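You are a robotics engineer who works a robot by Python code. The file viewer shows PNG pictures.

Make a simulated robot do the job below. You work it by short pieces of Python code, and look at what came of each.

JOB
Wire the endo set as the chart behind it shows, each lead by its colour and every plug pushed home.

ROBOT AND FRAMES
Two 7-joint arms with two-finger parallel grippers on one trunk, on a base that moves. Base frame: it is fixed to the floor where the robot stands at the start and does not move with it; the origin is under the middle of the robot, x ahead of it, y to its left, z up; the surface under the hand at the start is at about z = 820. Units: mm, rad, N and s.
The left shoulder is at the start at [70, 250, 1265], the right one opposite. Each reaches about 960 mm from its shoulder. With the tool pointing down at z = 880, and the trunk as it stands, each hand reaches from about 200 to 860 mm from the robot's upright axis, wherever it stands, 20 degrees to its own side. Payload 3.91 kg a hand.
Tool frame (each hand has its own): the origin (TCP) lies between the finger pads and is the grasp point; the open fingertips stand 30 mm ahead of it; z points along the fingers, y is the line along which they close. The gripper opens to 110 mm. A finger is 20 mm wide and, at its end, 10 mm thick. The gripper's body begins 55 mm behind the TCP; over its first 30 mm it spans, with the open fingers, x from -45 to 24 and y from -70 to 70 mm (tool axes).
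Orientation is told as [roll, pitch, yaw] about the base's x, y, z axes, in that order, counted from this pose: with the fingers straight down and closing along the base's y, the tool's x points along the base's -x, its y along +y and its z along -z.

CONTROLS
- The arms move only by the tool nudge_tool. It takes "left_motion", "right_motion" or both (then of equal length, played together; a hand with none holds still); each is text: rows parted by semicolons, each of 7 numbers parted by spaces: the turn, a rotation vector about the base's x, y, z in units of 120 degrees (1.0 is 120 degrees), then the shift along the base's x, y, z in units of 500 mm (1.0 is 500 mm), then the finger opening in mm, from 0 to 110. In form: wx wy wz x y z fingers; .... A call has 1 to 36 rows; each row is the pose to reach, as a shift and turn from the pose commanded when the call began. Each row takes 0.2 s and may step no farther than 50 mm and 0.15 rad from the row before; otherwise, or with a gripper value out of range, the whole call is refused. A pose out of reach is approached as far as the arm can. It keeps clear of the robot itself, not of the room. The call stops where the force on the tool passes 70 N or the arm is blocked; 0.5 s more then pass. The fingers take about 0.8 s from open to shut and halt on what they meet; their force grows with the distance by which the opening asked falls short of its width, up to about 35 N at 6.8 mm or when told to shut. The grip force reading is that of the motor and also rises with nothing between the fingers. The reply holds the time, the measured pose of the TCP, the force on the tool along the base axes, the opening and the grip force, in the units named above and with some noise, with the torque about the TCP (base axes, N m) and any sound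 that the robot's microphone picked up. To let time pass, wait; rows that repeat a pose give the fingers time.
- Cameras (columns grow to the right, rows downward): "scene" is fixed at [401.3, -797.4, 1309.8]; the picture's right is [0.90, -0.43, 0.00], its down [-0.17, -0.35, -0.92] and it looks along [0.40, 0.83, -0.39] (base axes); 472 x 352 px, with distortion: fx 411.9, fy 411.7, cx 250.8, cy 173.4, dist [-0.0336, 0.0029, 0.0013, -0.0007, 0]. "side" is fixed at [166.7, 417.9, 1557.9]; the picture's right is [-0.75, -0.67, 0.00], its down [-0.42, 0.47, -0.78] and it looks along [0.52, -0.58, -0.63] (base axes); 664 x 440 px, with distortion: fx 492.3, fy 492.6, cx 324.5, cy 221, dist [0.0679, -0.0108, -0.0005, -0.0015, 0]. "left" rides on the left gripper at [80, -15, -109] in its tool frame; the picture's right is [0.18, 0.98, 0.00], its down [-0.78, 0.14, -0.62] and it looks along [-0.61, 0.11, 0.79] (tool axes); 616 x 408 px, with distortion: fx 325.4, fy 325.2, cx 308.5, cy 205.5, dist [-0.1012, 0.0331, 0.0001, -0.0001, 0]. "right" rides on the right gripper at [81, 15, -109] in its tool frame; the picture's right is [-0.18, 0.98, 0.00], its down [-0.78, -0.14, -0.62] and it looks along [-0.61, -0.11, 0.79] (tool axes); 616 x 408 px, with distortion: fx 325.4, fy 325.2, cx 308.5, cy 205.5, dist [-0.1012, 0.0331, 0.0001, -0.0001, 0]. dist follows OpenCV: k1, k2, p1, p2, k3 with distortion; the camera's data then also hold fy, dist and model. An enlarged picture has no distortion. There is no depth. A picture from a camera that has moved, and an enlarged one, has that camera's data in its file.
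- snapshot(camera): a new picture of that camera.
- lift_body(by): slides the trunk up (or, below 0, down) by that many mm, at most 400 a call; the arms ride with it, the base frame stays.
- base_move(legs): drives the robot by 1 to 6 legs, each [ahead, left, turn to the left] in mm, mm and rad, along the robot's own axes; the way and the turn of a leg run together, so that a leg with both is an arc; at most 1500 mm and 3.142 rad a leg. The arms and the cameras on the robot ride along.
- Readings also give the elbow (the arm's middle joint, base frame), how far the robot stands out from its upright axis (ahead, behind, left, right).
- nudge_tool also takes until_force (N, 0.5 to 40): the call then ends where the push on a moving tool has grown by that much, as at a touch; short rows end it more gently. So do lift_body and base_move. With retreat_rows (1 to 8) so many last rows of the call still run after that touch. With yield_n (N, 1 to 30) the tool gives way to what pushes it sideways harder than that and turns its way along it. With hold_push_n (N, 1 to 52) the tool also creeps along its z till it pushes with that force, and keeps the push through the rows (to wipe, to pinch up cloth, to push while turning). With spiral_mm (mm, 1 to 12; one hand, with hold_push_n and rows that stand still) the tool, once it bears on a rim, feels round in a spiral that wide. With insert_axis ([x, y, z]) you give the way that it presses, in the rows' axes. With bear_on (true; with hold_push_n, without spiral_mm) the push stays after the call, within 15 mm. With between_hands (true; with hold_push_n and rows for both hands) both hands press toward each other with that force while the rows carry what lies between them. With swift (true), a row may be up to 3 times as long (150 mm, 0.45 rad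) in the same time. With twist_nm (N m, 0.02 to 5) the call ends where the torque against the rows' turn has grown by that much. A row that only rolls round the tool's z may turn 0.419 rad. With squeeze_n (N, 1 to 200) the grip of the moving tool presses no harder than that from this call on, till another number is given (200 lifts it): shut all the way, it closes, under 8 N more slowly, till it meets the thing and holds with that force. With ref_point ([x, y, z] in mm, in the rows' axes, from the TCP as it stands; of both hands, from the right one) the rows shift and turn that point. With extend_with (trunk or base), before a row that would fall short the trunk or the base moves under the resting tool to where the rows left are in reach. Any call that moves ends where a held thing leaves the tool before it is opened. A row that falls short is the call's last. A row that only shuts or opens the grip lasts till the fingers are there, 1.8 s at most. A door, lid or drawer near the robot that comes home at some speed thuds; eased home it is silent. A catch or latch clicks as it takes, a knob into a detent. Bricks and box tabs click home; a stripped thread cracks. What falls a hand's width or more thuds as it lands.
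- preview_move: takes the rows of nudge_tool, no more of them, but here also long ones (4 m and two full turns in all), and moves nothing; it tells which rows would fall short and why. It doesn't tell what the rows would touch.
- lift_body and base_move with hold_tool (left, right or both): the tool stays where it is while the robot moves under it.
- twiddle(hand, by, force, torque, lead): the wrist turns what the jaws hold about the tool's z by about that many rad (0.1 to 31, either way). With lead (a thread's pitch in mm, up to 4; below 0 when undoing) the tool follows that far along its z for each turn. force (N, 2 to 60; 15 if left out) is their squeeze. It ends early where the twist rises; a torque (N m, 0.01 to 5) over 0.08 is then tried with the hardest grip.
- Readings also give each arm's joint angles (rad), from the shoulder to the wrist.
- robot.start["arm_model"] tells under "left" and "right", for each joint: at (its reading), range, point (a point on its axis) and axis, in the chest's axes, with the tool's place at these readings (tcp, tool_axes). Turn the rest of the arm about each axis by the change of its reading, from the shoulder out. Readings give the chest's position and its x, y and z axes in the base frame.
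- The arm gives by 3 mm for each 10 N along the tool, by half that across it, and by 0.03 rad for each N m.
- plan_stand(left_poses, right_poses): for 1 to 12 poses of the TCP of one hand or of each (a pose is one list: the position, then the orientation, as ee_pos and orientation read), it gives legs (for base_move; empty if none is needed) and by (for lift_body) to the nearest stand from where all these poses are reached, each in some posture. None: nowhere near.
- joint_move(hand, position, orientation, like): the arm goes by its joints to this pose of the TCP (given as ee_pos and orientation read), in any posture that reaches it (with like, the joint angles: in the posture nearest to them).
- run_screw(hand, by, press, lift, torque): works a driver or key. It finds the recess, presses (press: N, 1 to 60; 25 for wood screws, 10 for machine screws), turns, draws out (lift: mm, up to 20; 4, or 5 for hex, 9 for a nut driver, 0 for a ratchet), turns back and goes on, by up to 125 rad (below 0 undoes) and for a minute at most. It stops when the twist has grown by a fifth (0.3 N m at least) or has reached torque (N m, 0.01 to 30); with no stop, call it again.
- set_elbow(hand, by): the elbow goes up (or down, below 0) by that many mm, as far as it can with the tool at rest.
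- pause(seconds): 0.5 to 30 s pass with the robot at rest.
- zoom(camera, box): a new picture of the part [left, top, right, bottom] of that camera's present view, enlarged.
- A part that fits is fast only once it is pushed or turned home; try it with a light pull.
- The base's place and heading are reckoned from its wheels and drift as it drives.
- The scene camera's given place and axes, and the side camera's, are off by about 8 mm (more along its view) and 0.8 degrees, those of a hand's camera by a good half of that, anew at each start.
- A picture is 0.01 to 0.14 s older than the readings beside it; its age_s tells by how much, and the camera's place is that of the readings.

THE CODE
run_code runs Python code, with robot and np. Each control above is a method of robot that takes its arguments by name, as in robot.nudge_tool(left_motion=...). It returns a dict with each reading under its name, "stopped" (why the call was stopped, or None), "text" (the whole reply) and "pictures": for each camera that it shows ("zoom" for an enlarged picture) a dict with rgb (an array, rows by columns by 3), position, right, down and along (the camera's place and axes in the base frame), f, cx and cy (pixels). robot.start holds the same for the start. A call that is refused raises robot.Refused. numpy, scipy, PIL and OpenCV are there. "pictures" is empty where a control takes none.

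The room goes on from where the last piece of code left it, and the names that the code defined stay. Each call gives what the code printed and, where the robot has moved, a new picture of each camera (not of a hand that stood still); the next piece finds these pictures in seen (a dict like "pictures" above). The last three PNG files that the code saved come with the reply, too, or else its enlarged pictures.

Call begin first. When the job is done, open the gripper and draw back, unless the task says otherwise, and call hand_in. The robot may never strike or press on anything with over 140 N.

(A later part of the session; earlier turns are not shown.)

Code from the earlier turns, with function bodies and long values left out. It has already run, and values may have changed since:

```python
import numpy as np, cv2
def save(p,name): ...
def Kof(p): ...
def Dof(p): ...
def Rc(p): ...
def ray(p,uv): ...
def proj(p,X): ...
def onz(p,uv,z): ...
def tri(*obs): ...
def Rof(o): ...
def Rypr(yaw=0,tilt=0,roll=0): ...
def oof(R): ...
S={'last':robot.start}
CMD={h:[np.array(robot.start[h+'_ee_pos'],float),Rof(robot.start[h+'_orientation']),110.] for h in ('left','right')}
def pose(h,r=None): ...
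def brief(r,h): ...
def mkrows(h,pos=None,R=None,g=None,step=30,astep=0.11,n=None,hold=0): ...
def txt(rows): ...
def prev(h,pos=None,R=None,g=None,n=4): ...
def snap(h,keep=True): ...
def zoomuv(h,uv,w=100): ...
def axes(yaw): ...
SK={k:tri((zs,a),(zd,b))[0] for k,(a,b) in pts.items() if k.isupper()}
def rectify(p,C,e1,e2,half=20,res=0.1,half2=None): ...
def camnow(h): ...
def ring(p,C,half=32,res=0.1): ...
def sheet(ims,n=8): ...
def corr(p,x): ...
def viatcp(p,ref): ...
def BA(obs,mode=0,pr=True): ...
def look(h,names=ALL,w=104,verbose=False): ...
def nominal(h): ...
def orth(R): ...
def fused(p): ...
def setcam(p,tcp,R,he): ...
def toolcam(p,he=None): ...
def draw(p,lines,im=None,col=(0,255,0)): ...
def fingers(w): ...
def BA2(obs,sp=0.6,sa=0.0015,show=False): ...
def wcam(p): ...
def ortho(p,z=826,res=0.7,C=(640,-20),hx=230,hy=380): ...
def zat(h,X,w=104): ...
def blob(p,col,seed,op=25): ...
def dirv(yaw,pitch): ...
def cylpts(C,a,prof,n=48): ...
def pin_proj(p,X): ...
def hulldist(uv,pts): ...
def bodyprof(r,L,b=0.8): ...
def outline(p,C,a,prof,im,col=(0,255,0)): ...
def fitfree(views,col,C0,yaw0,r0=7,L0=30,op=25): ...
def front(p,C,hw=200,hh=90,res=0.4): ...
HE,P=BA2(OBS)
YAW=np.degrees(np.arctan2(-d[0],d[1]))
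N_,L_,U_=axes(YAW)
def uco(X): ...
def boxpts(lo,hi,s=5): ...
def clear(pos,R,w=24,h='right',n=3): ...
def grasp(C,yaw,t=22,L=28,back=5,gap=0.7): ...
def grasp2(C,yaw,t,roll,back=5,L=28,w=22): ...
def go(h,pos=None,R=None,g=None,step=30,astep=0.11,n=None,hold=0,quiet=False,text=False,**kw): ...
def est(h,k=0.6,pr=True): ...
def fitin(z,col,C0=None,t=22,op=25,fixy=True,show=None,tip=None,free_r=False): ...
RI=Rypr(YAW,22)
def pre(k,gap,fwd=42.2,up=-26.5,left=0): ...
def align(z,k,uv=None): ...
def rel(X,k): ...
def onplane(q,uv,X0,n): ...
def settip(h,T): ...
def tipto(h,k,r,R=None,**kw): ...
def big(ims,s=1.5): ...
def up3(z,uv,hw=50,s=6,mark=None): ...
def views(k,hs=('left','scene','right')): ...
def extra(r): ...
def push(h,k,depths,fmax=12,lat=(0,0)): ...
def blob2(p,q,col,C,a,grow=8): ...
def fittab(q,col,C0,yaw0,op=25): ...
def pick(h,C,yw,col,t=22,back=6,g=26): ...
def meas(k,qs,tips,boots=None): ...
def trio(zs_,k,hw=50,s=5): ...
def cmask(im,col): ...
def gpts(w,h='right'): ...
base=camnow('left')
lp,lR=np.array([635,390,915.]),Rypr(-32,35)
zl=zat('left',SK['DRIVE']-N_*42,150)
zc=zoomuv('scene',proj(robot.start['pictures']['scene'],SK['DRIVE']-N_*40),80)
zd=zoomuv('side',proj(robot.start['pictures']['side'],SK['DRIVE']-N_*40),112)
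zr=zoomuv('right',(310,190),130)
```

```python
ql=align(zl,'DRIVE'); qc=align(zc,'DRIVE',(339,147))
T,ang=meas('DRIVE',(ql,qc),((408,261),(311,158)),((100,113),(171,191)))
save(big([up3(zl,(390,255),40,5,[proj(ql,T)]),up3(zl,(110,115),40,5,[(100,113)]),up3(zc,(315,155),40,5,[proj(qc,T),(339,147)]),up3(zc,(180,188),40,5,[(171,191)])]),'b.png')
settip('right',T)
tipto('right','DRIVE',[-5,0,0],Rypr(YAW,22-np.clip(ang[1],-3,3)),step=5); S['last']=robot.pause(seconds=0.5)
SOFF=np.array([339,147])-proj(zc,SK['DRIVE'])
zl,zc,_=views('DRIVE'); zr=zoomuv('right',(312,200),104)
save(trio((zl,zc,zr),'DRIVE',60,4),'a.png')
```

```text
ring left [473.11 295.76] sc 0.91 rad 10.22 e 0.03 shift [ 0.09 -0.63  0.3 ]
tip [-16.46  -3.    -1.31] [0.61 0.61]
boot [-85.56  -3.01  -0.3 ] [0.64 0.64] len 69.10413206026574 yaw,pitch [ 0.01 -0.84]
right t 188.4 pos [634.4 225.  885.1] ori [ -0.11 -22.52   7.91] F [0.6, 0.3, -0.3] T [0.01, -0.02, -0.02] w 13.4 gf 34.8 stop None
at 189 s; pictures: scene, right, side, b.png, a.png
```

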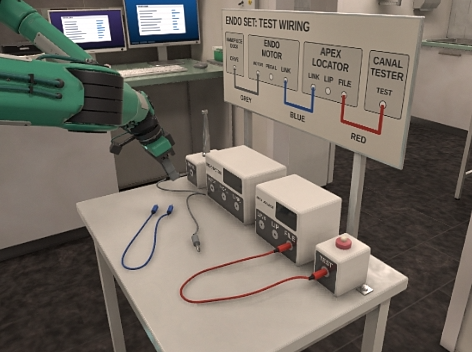

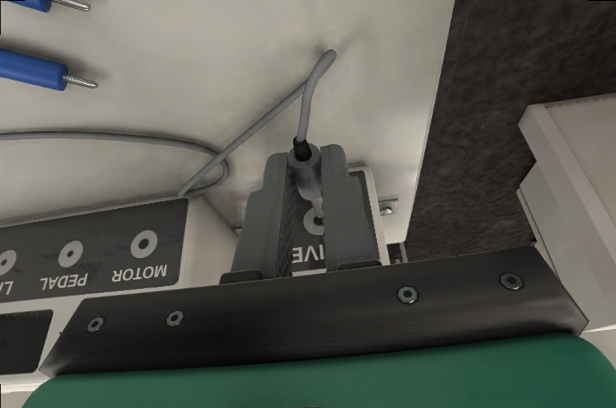

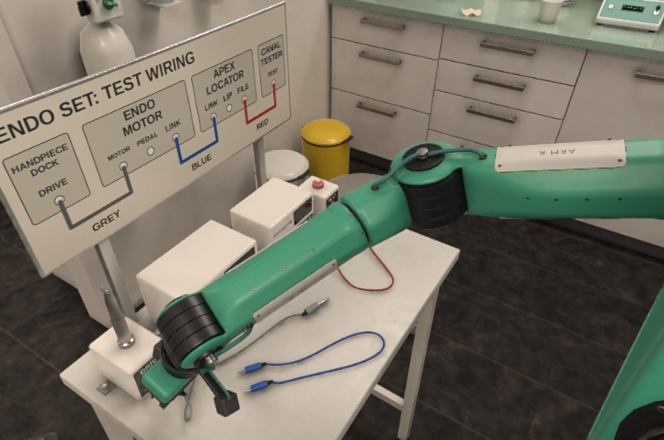

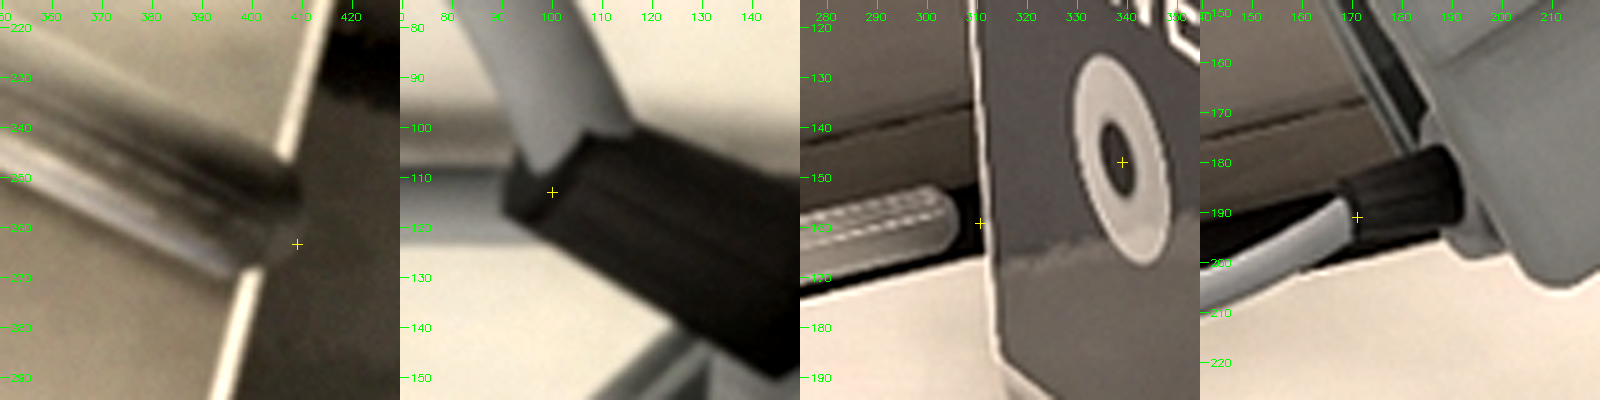

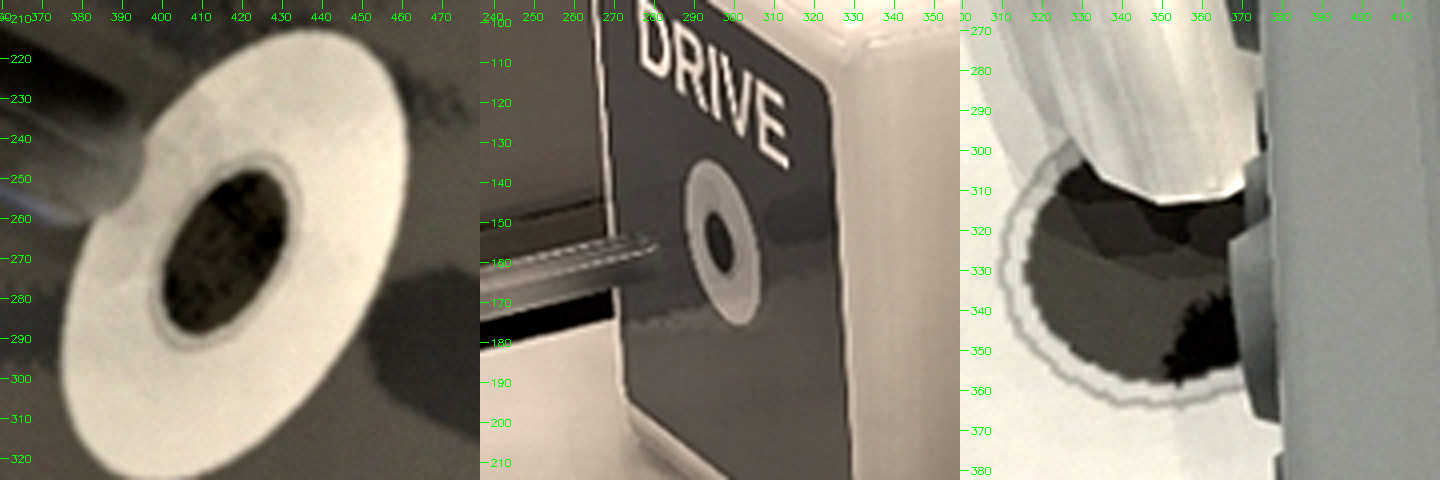

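```python
ql=align(zl,'DRIVE'); qc=align(zc,'DRIVE',(297.2,155)); qr=align(zr,'DRIVE',(349,328))
T,=meas('DRIVE',(ql,qc,qr),((377.5,242.5),(275.5,159.5),(354,281)))
settip('right',T+N_*3.17)
tipto('right','DRIVE',[-1.5,0,0],step=2); S['last']=robot.pause(seconds=0.5)
zl,zc,_=views('DRIVE'); zr=zoomuv('right',(312,200),104)
save(trio((zl,zc,zr),'DRIVE',60,4),'a.png')
```

```text
ring left [417.55 269.19] sc 0.88 rad 10.18 e 0.03 shift [ 0.08 -0.56  0.4 ]
tip [-10.07   2.06  -0.21] [0.43 0.57 0.19]
right t 190.1 pos [639.9 224.5 884. ] ori [ -0.17 -22.69   7.96] F [0.2, 0.5, 0.1] T [0.0, 0.0, -0.03] w 13.4 gf 35.6 stop None
at 191 s; pictures: scene, right, side, a.png
```

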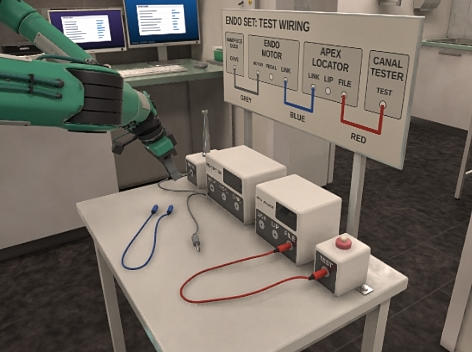

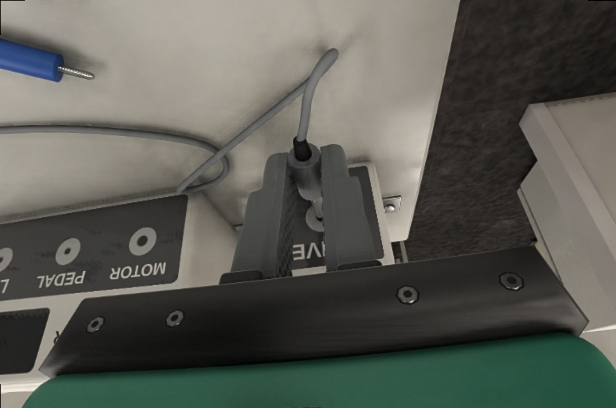

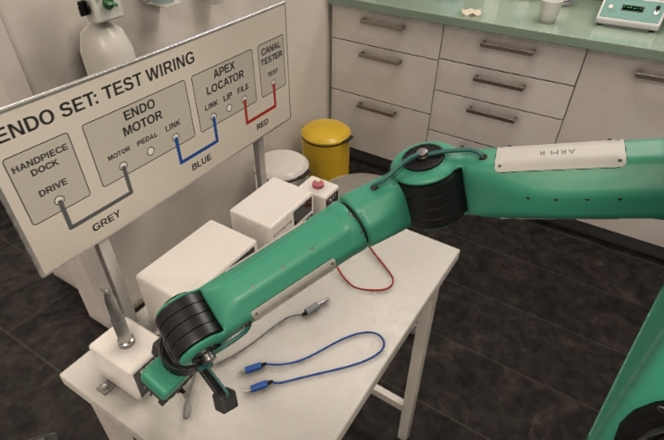

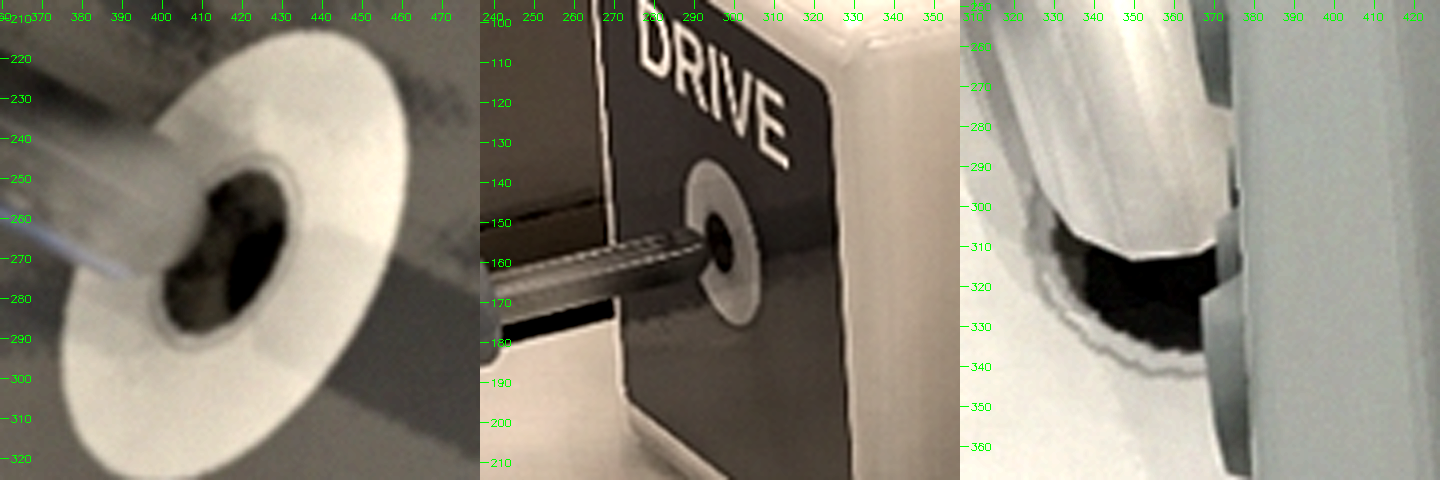

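```python
push('right','DRIVE',[1,3,5,8,11,14,17,20,23,26,28],14)
zl,zc,_=views('DRIVE'); zr=zoomuv('right',(310,180),130); save(big([zl['rgb'],zc['rgb'],zr['rgb']]),'a.png')
```

```text
d 1.0 tip read [ 1.45 -0.94 -1.03] F [-0.35 -1.06 -0.1 ] T [-0.01 -0.02  0.  ] w 13.4 []
d 3.0 tip read [ 3.03  0.07 -2.1 ] F [ 0.59 -0.79 -0.6 ] T [-0.03 -0.01  0.01] w 13.4 []
d 5.0 tip read [ 5.42  0.14 -0.66] F [-0.1   0.72 -2.4 ] T [0.05 0.07 0.1 ] w 13.4 []
d 8.0 tip read [9.01 0.11 0.02] F [-1.56  1.13 -1.8 ] T [0.03 0.12 0.04] w 13.4 []
d 11.0 tip read [11.11 -0.23 -0.49] F [-2.19  2.33 -2.8 ] T [0.04 0.2  0.13] w 13.4 []
d 14.0 tip read [13.87  0.1  -0.29] F [-2.94  2.04 -1.9 ] T [0.04 0.25 0.11] w 13.4 []
d 17.0 tip read [16.93 -2.4  -1.32] F [-2.66  1.89 -0.1 ] T [0.06 0.1  0.08] w 13.3 []
d 20.0 tip read [17.61  0.32 -0.48] F [-4.36  1.33  0.3 ] T [0.01 0.16 0.08] w 13.3 []
d 23.0 tip read [19.87 -0.24 -0.28] F [-9.33  0.42 -2.4 ] T [0.06 0.29 0.04] w 13.3 []
d 26.0 tip read [22.97 -0.3  -0.9 ] F [-8.64 -0.38 -1.7 ] T [-0.02  0.34  0.02] w 13.3 []
d 28.0 tip read [25.44  1.19 -1.28] F [-9.31 -0.09 -1.4 ] T [-0.03  0.3   0.01] w 13.3 []
at 202 s; pictures: scene, right, side, a.png
```

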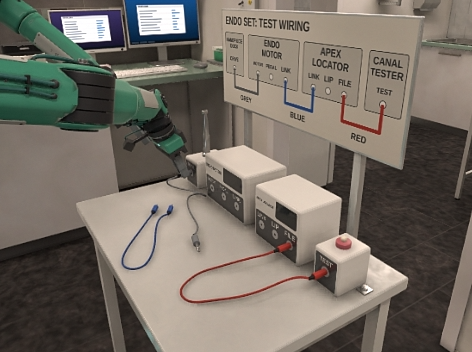

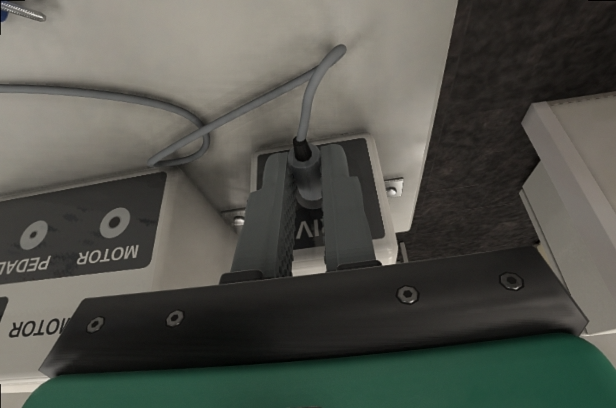

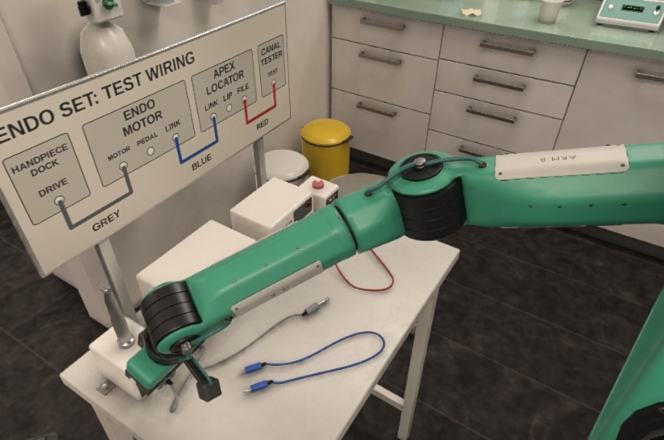

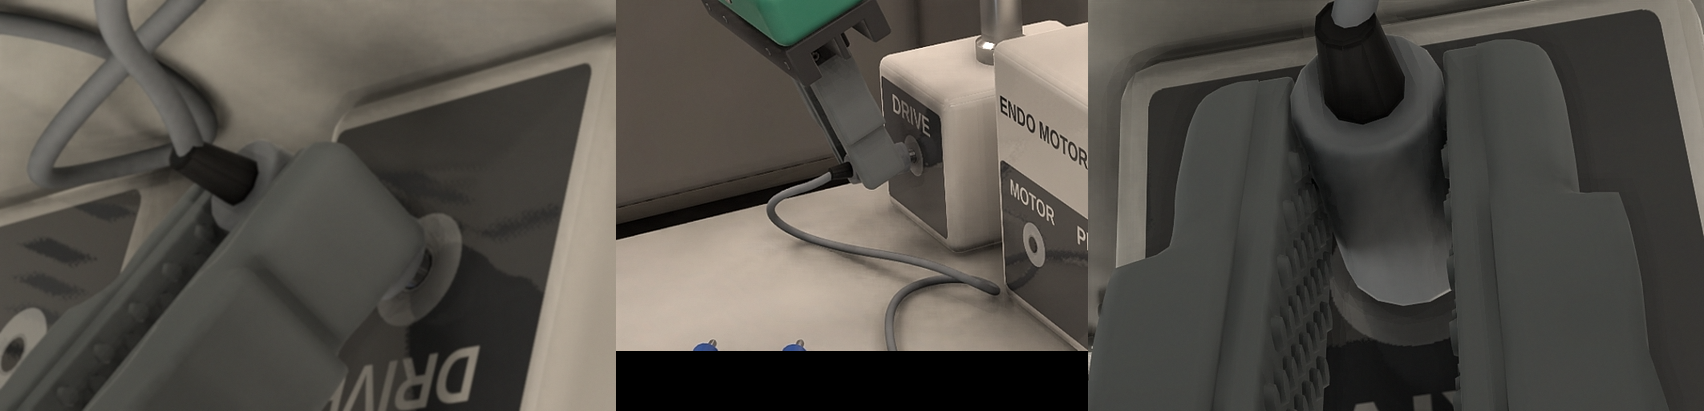

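```python
push('right','DRIVE',[30,31.5,33,34.5,36,37.5,39],22,lat=(0,-0.2))
zl,zc,_=views('DRIVE'); zr=zoomuv('right',(310,180),130); save(big([zl['rgb'],zc['rgb'],zr['rgb']]),'a.png')
```

```text
d 30.0 tip read [28.4   0.55  0.82] F [-8.71 -0.88 -1.6 ] T [ 0.01  0.29 -0.06] w 13.3 []
d 31.5 tip read [30.05 -0.27 -2.48] F [-9.24  1.11 -2.6 ] T [-0.02  0.29  0.02] w 13.3 []
d 33.0 tip read [30.29 -0.11 -0.68] F [-9.98  1.52 -2.1 ] T [0.06 0.33 0.02] w 13.3 ['heard: snap']
d 34.5 tip read [30.55 -0.15 -0.8 ] F [-13.04  -0.06  -1.3 ] T [ 0.01  0.32 -0.01] w 13.3 []
d 36.0 tip read [30.57 -0.1  -0.82] F [-18.02  -3.09  -2.  ] T [-0.05  0.42 -0.05] w 13.4 []
d 37.5 tip read [30.52 -0.15 -0.94] F [-24.39  -4.6    1.3 ] T [-0.1   0.41 -0.1 ] w 13.4 []
at 207 s; pictures: scene, right, side, a.png
```

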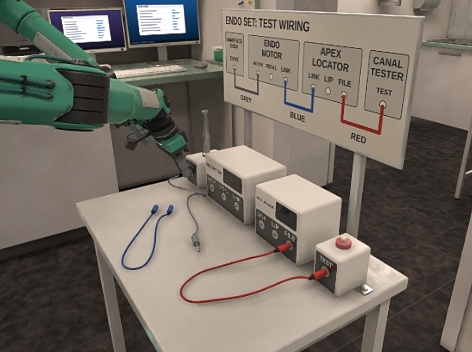

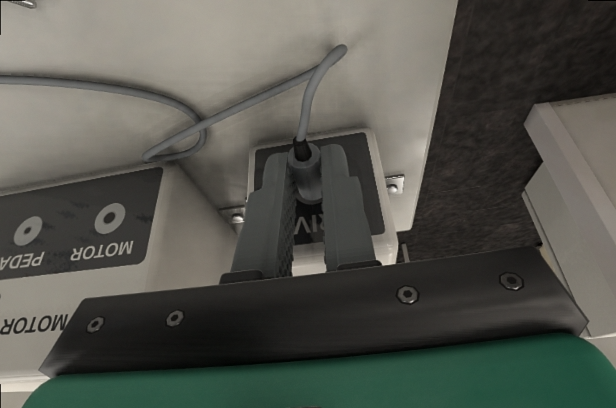

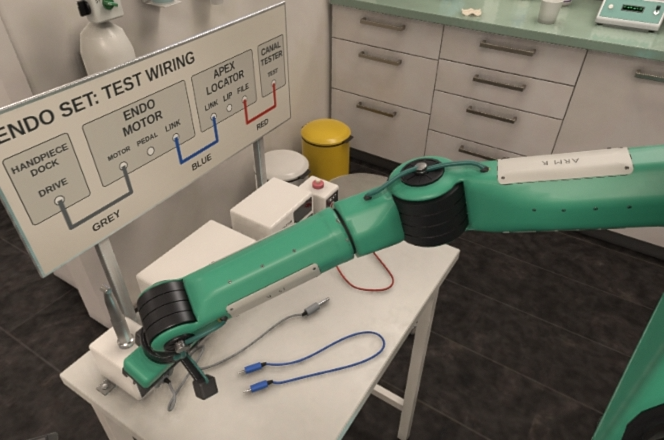

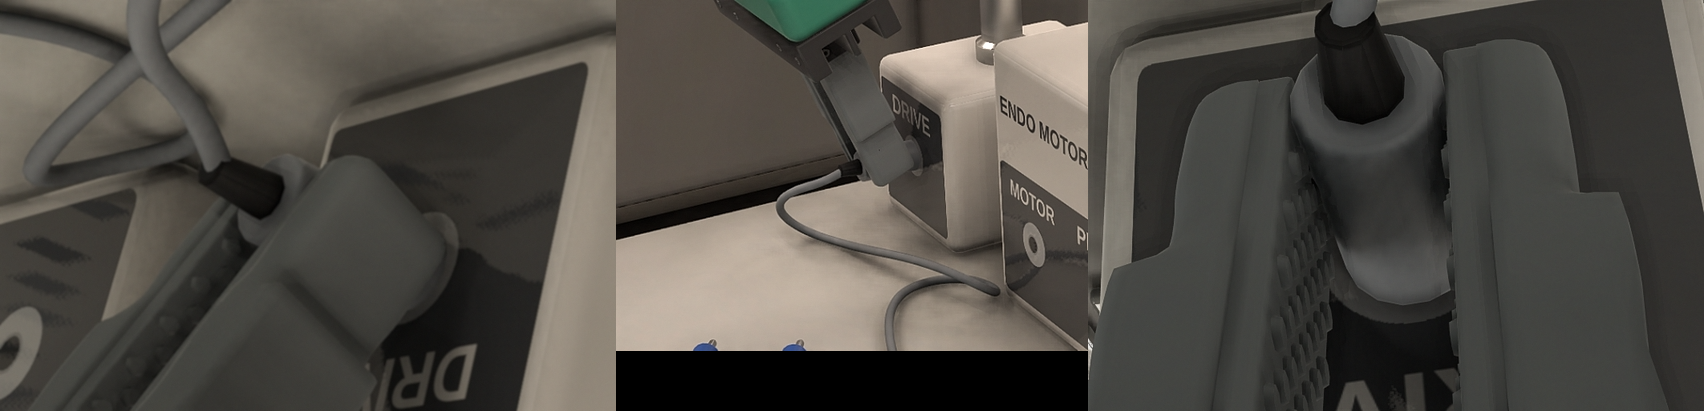

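```python
push('right','DRIVE',[33,31],40,lat=(0,-0.2))
go('right',g=32,hold=3)
go('right',CMD['right'][0]-N_*20+U_*55,step=10)
zl=zat('left',SK['DRIVE']-N_*20,130); zc=zoomuv('scene',(185,180),80)
save(big([zl['rgb'],zc['rgb']]),'b.png')
go('right',[610,120,1020],Rypr(0,10),g=110); go('right',[660,60,1090],Rypr(0,-8)); est('right')
p=wcam(snap('right')); save(ortho(p),'a.png')
```

```text
d 33.0 tip read [30.56 -0.18 -0.79] F [-11.55  -0.27  -3.  ] T [-0.03  0.33 -0.05] w 13.3 []
d 31.0 tip read [30.59  0.   -0.71] F [-6.53  0.93 -3.1 ] T [-0.02  0.23  0.02] w 13.3 []
right t 210.3 pos [672.8 229.8 884.7] ori [ -0.11 -22.     8.08] F [0.1, -0.3, -1.0] T [0.01, 0.01, 0.01] w 31.5 gf 0.1 stop None
right t 211.9 pos [653.2 225.4 941.1] ori [ -0.06 -22.57   8.02] F [-0.7, 0.0, -0.4] T [0.02, 0.03, 0.01] w 31.5 gf 0.1 stop None
right t 213.5 pos [ 610.6  120.3 1020.3] ori [ -0.11 -10.26  -0.11] F [0.2, -1.1, -0.6] T [0.01, 0.0, -0.01] w 109.9 gf 0.0 stop None
right t 215.3 pos [ 659.8   58.1 1090.8] ori [-0.06  8.31 -0.06] F [0.0, 0.1, -0.1] T [0.0, -0.01, -0.05] w 109.9 gf 0.0 stop None
  est-cmd [-0.09 -2.31  0.12] [-0.05  0.25 -0.02] F [-0.4, -0.1, 0.1]
at 216 s; pictures: scene, right, side, b.png, a.png
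```

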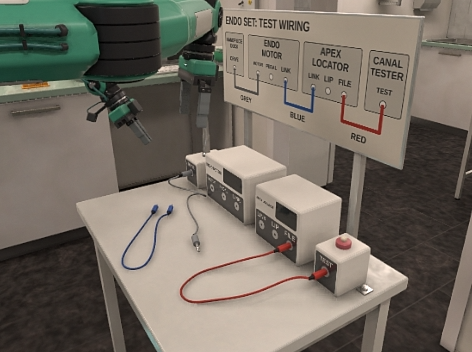

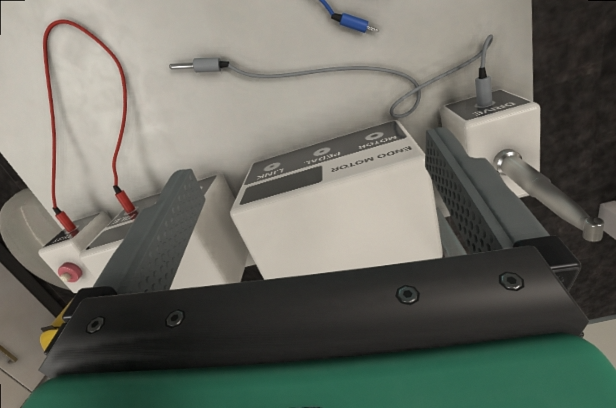

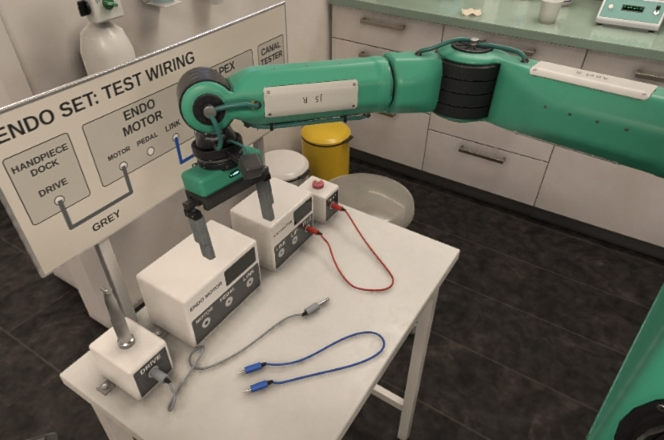

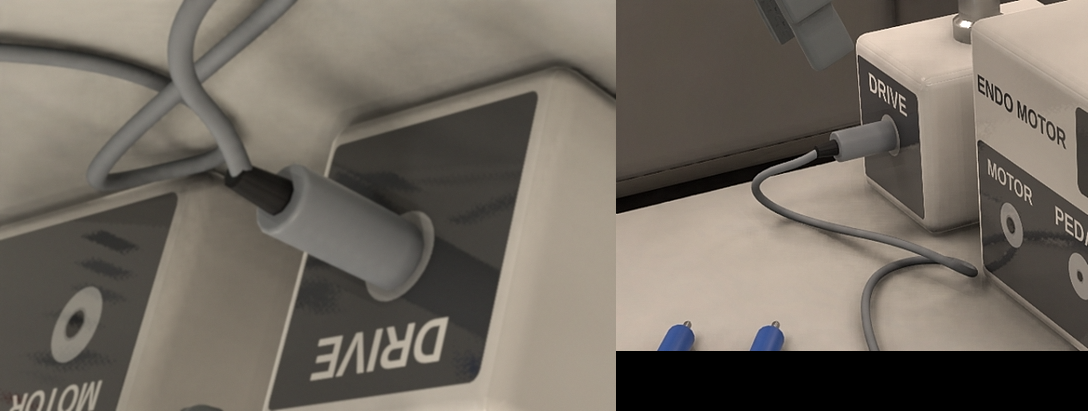

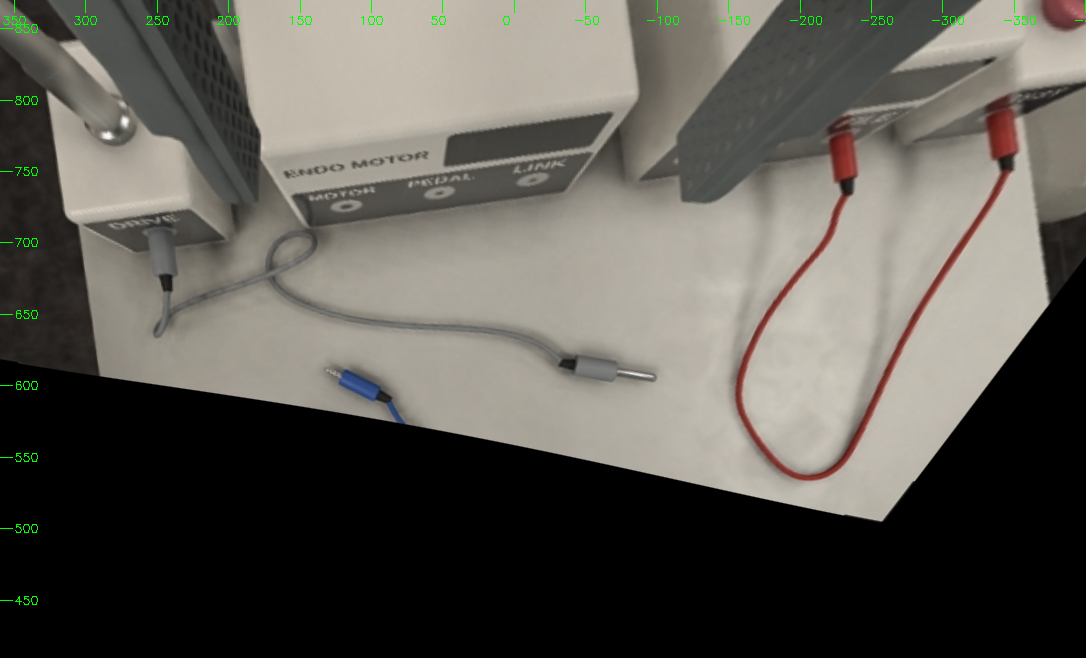

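```python
C=np.array([612,-58,827.]); gp,gR=grasp(C,-98,22,28.2,6); print(clear(gp,gR,28))
go('right',[610,-10,1000],Rypr(-60,15),g=28); go('right',gp+[0,0,80],gR); est('right')
go('right',gp+[0,0,42],gR); est('right')
q=wcam(zat('right',C,170)); C,yw,im=fittab(q,'grey',C,-98); save(im,'a.png')
```

```text
[(37.7, 'cam', 'motor'), (42.7, 'body2', 'motor'), (43.5, 'wrist', 'motor')]
right t 219.0 pos [ 611.3   -9.9 1000.7] ori [ -0.17 -15.01 -59.82] F [-0.6, 0.5, 0.3] T [0.01, -0.02, 0.02] w 28.8 gf 0.1 stop None
right t 220.8 pos [614.3 -45.4 933.6] ori [  0.   -22.12 -98.03] F [0.0, 0.9, 0.0] T [0.0, 0.02, 0.03] w 28.8 gf 0.0 stop None
  est-cmd [0.46 0.62 1.14] [-0.06  0.04 -0.  ] F [-0.4, -0.7, 0.3]
right t 222.1 pos [615.4 -44.3 893.1] ori [ -0.11 -22.17 -98.03] F [-0.4, -0.7, 0.4] T [-0.01, 0.04, -0.02] w 28.8 gf 0.1 stop None
  est-cmd [ 1.38  0.84 -0.82] [-0.15  0.07  0.03] F [0.5, 1.1, 0.0]
C [613.94 -53.26 829.63] yaw -99.4 rms 2.39
at 223 s; pictures: scene, right, side, a.png
```

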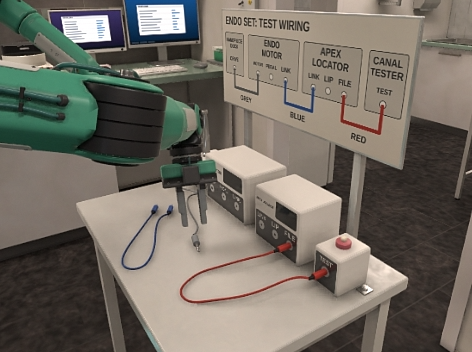

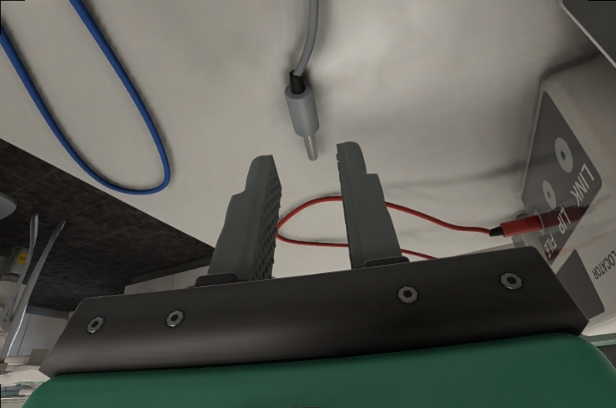

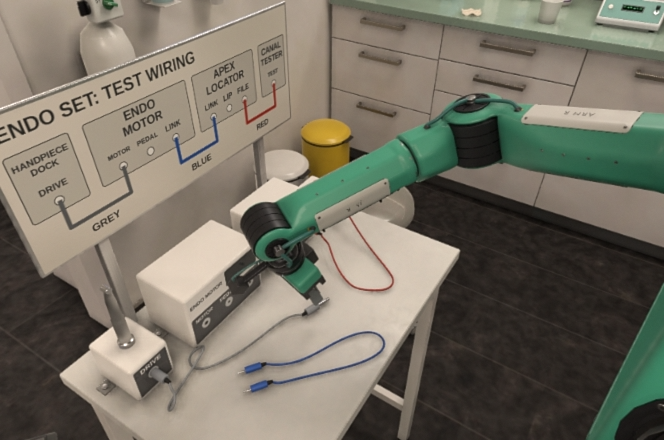

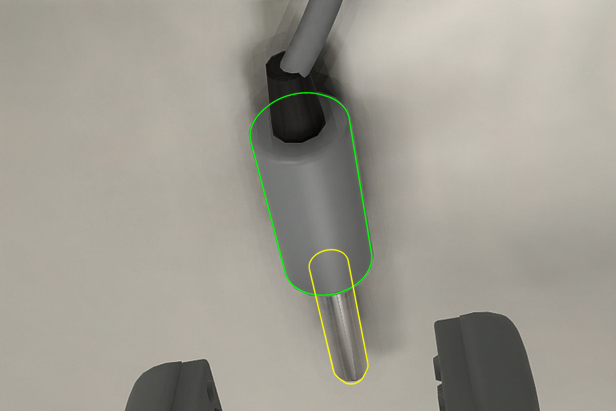

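```python
def fixz(q,C,z): o=q['position']; return o+(C-o)*(z-o[2])/(C[2]-o[2])
C=fixz(q,C,827.0); print(C)
if pick('right',C,yw,'grey',g=28):
    z0=zoomuv('right',(305,170),130)
    go('right',CMD['right'][0]+[0,0,35],step=8)
    go('right',[610,-20,980],Rypr(-85,22),step=15,astep=0.08)
    go('right',[610,60,1020],Rypr(-35,22),step=15,astep=0.08)
    z1=zoomuv('right',(305,170),130); save(big([z0['rgb'],z1['rgb']]),'a.png')
```

```text
[613.28 -55.67 827.  ]
clear [(32.5, 'cam', 'motor'), (39.2, 'body2', 'motor'), (39.7, 'wrist', 'motor')]
  est-cmd [-1.07  0.48  0.42] [-0.17  0.16  0.14] F [-0.2, 0.3, 0.1]
NOTE: resync stopped in row 10 (right hand): the force on the tool changed by as much as was asked; the commanded pose now lies on the row's line, as far along as the tool got
touch True [ 0.48  1.43 -0.76]
[-0.4, -0.9, 1.2]
right t 230.1 pos [615.7 -42.3 851.7] ori [ -0.23 -21.94 -99.18] F [-0.7, -0.3, 0.1] T [0.0, 0.03, -0.01] w 13.5 gf 28.6 stop None
right t 231.6 pos [615.5 -42.1 886.8] ori [ -0.23 -21.94 -99.18] F [-0.6, 0.2, -0.6] T [-0.04, 0.01, -0.02] w 13.5 gf 28.9 stop None
right t 233.4 pos [607.9 -20.6 981.5] ori [ -0.23 -22.12 -84.8 ] F [-0.4, -0.1, 0.2] T [-0.02, 0.01, 0.0] w 13.5 gf 28.8 stop None
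right t 236.1 pos [ 610.4   59.5 1020.5] ori [  0.29 -21.66 -35.12] F [0.6, -0.7, -0.4] T [0.0, 0.0, -0.01] w 13.5 gf 28.5 stop None
at 236 s; pictures: scene, right, side, a.png
```

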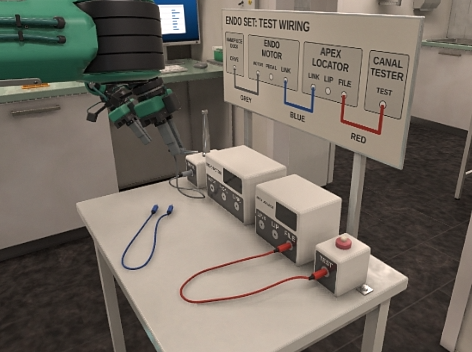

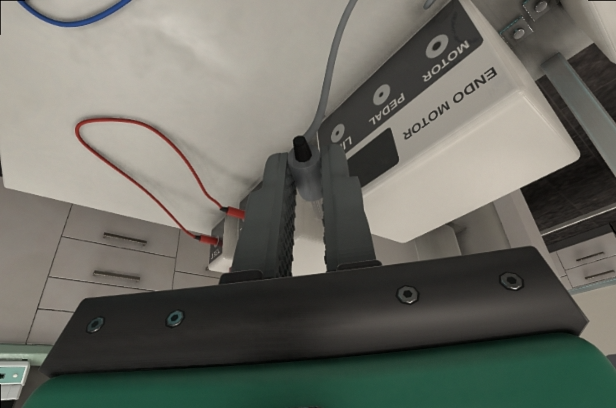

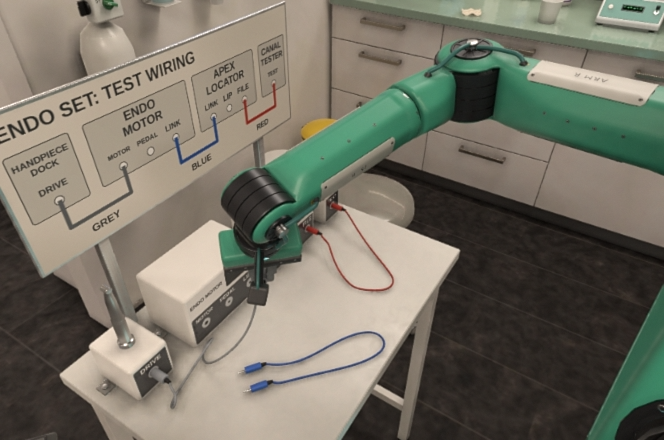

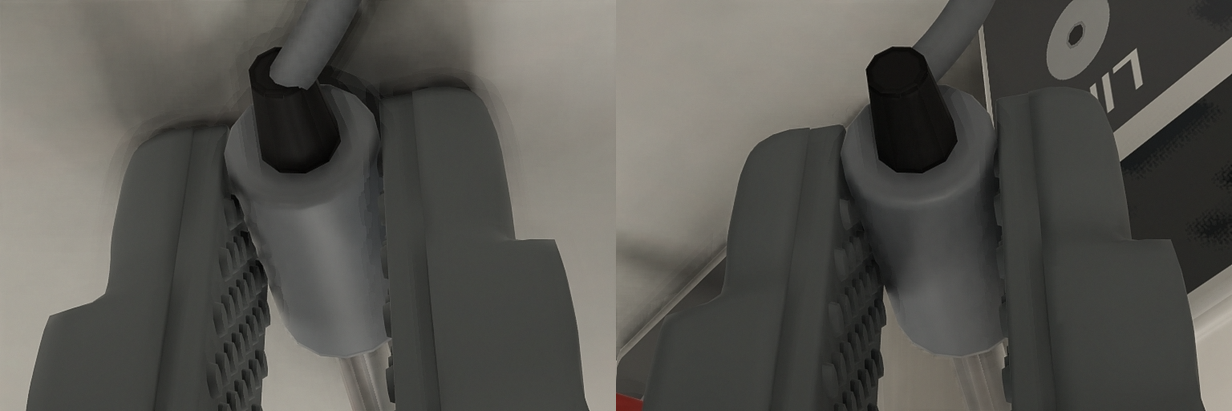

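```python
go('right',[600,170,1010],RI,step=15,astep=0.08)
go('right',[605,200,930],RI,step=12)
go('right',pre('MOTOR',22,58,-25)+[0,15,15],RI,step=12)
go('right',pre('MOTOR',20,58,-25),RI,step=10); est('right')
lp,lR=np.array([590,290,925.]),Rypr(-38,35)
q=setcam(base,lp,lR,HE['left']); print(proj(q,[SK['MOTOR'],SK['MOTOR']-N_*90]),clear(lp,lR,4,'left')); prev('left',lp,lR)
```

```text
right t 238.6 pos [ 601.   168.2 1008.9] ori [  0.06 -22.17   8.08] F [-0.2, -0.3, 0.0] T [0.0, -0.01, 0.02] w 13.5 gf 29.4 stop None
right t 240.7 pos [604.  198.2 927.5] ori [ -0.11 -21.83   8.19] F [0.0, 0.5, 0.1] T [0.03, -0.02, -0.02] w 13.5 gf 28.5 stop None
right t 242.6 pos [635.5 115.7 899.3] ori [  0.06 -21.83   8.08] F [-0.8, 0.0, 0.2] T [-0.03, 0.0, -0.04] w 13.5 gf 28.7 stop None
right t 243.7 pos [638.  100.8 883.7] ori [ -0.06 -21.83   8.08] F [-0.2, 0.0, 0.0] T [0.02, 0.0, -0.01] w 13.5 gf 29.0 stop None
  est-cmd [ 0.12 -1.15 -0.86] [-0.01  0.13 -0.08] F [-0.3, 0.3, -0.4]
[[227.97 195.78]
 [146.24 162.1 ]] [(77.4, 'fing', 'dock'), (99.4, 'fing', 'piece'), (115.5, 'body1', 'piece')]
every row is in reach
at 244 s; pictures: scene, right, side
```

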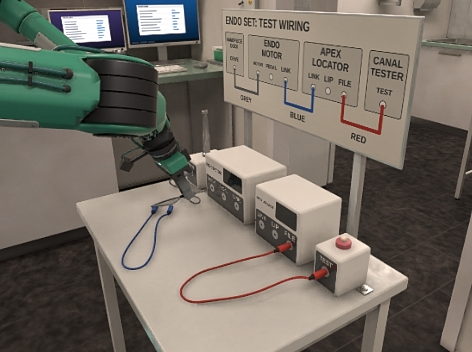

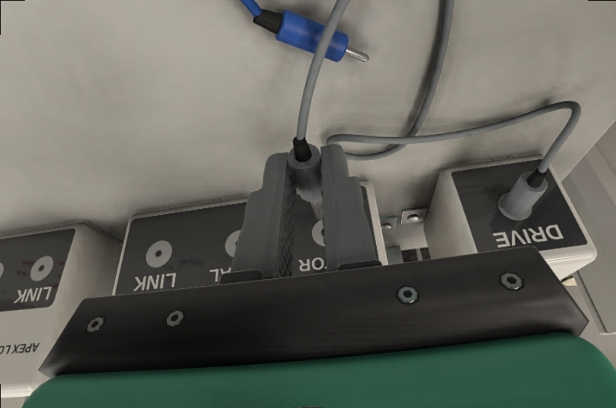

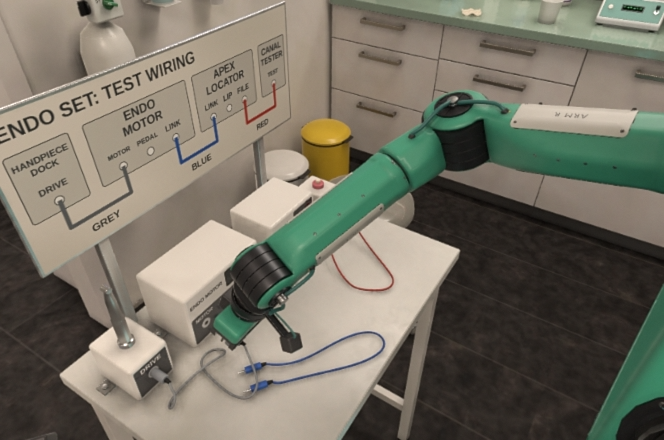

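```python
go('left',lp,lR); est('left')
zl=zat('left',SK['MOTOR']-N_*42,150); zc=zoomuv('scene',proj(robot.start['pictures']['scene'],SK['MOTOR']-N_*40),80); zr=zoomuv('right',(310,190),130)
save(big([zl['rgb'],zc['rgb'],zr['rgb']]),'a.png')
```

```text
left t 245.4 pos [591.6 288.3 925. ] ori [  0.   -34.09 -37.13] F [0.3, 0.3, 0.2] T [-0.02, 0.01, -0.02] w 3.3 gf 0.0 stop None
  est-cmd [ 1.82 -1.49  0.45] [0.47 0.77 0.81] F [-0.4, 0.0, -0.4]
at 246 s; pictures: scene, left, side, a.png
```

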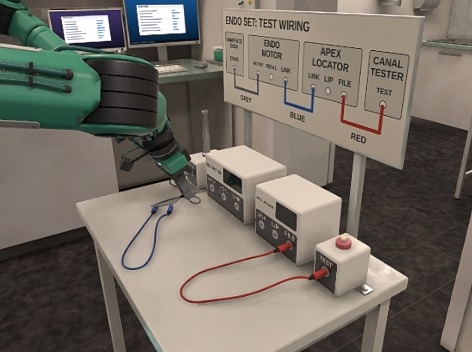

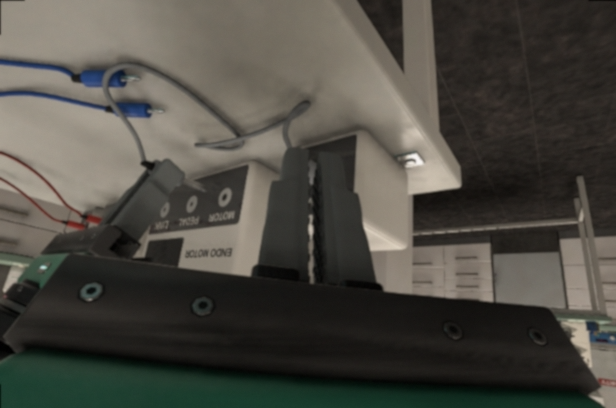

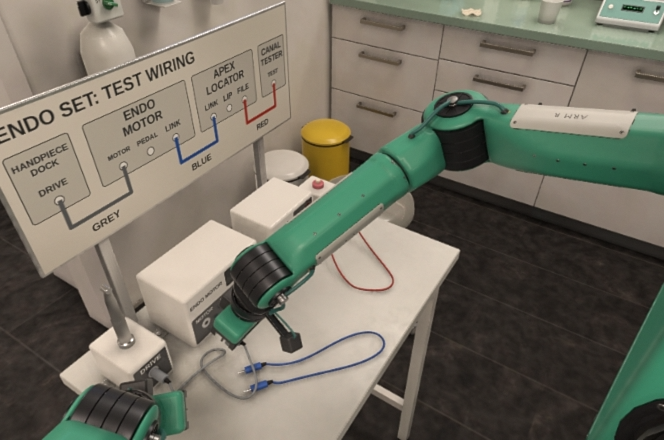

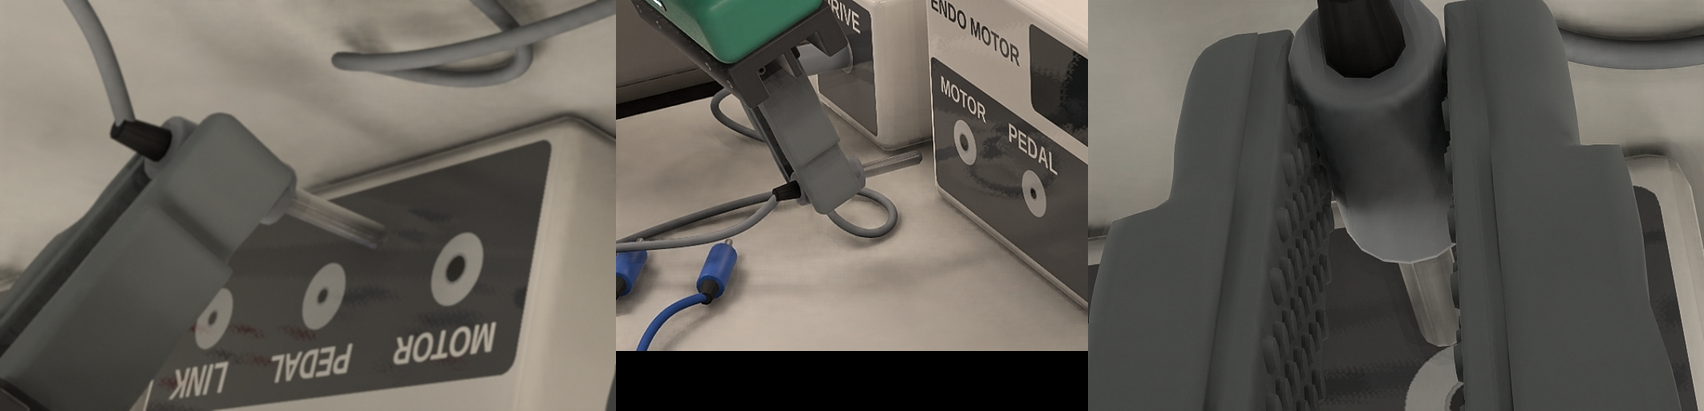

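```python
k='MOTOR'
ql=align(zl,k); qc=align(zc,k,(349,142.5))
T,ang=meas(k,(ql,qc),((385,238),(306,157)),((118,129),(159,194)))
settip('right',T)
tipto('right',k,[-4,0,0],Rypr(YAW,22-np.clip(ang[1],-3,3)),step=5); S['last']=robot.pause(seconds=0.5)
SOFF=np.array([349,142.5])-proj(zc,SK[k])
zl,zc,_=views(k); zr=zoomuv('right',(312,200),104)
save(trio((zl,zc,zr),k,60,4),'a.png')
```

```text
ring left [456.29 268.5 ] sc 0.92 rad 10.20 e 0.03 shift [-0.    0.01  0.1 ]
tip [-21.79  -1.33  -0.7 ] [0.08 0.08]
boot [-90.08  -0.64   0.11] [0.42 0.42] len 68.29933072626183 yaw,pitch [-0.58 -0.68]
right t 247.1 pos [655.3 105.2 883.2] ori [  0.06 -22.52   8.08] F [0.3, -0.9, 0.0] T [0.0, 0.01, 0.0] w 13.5 gf 29.1 stop None
at 248 s; pictures: scene, right, side, a.png
```

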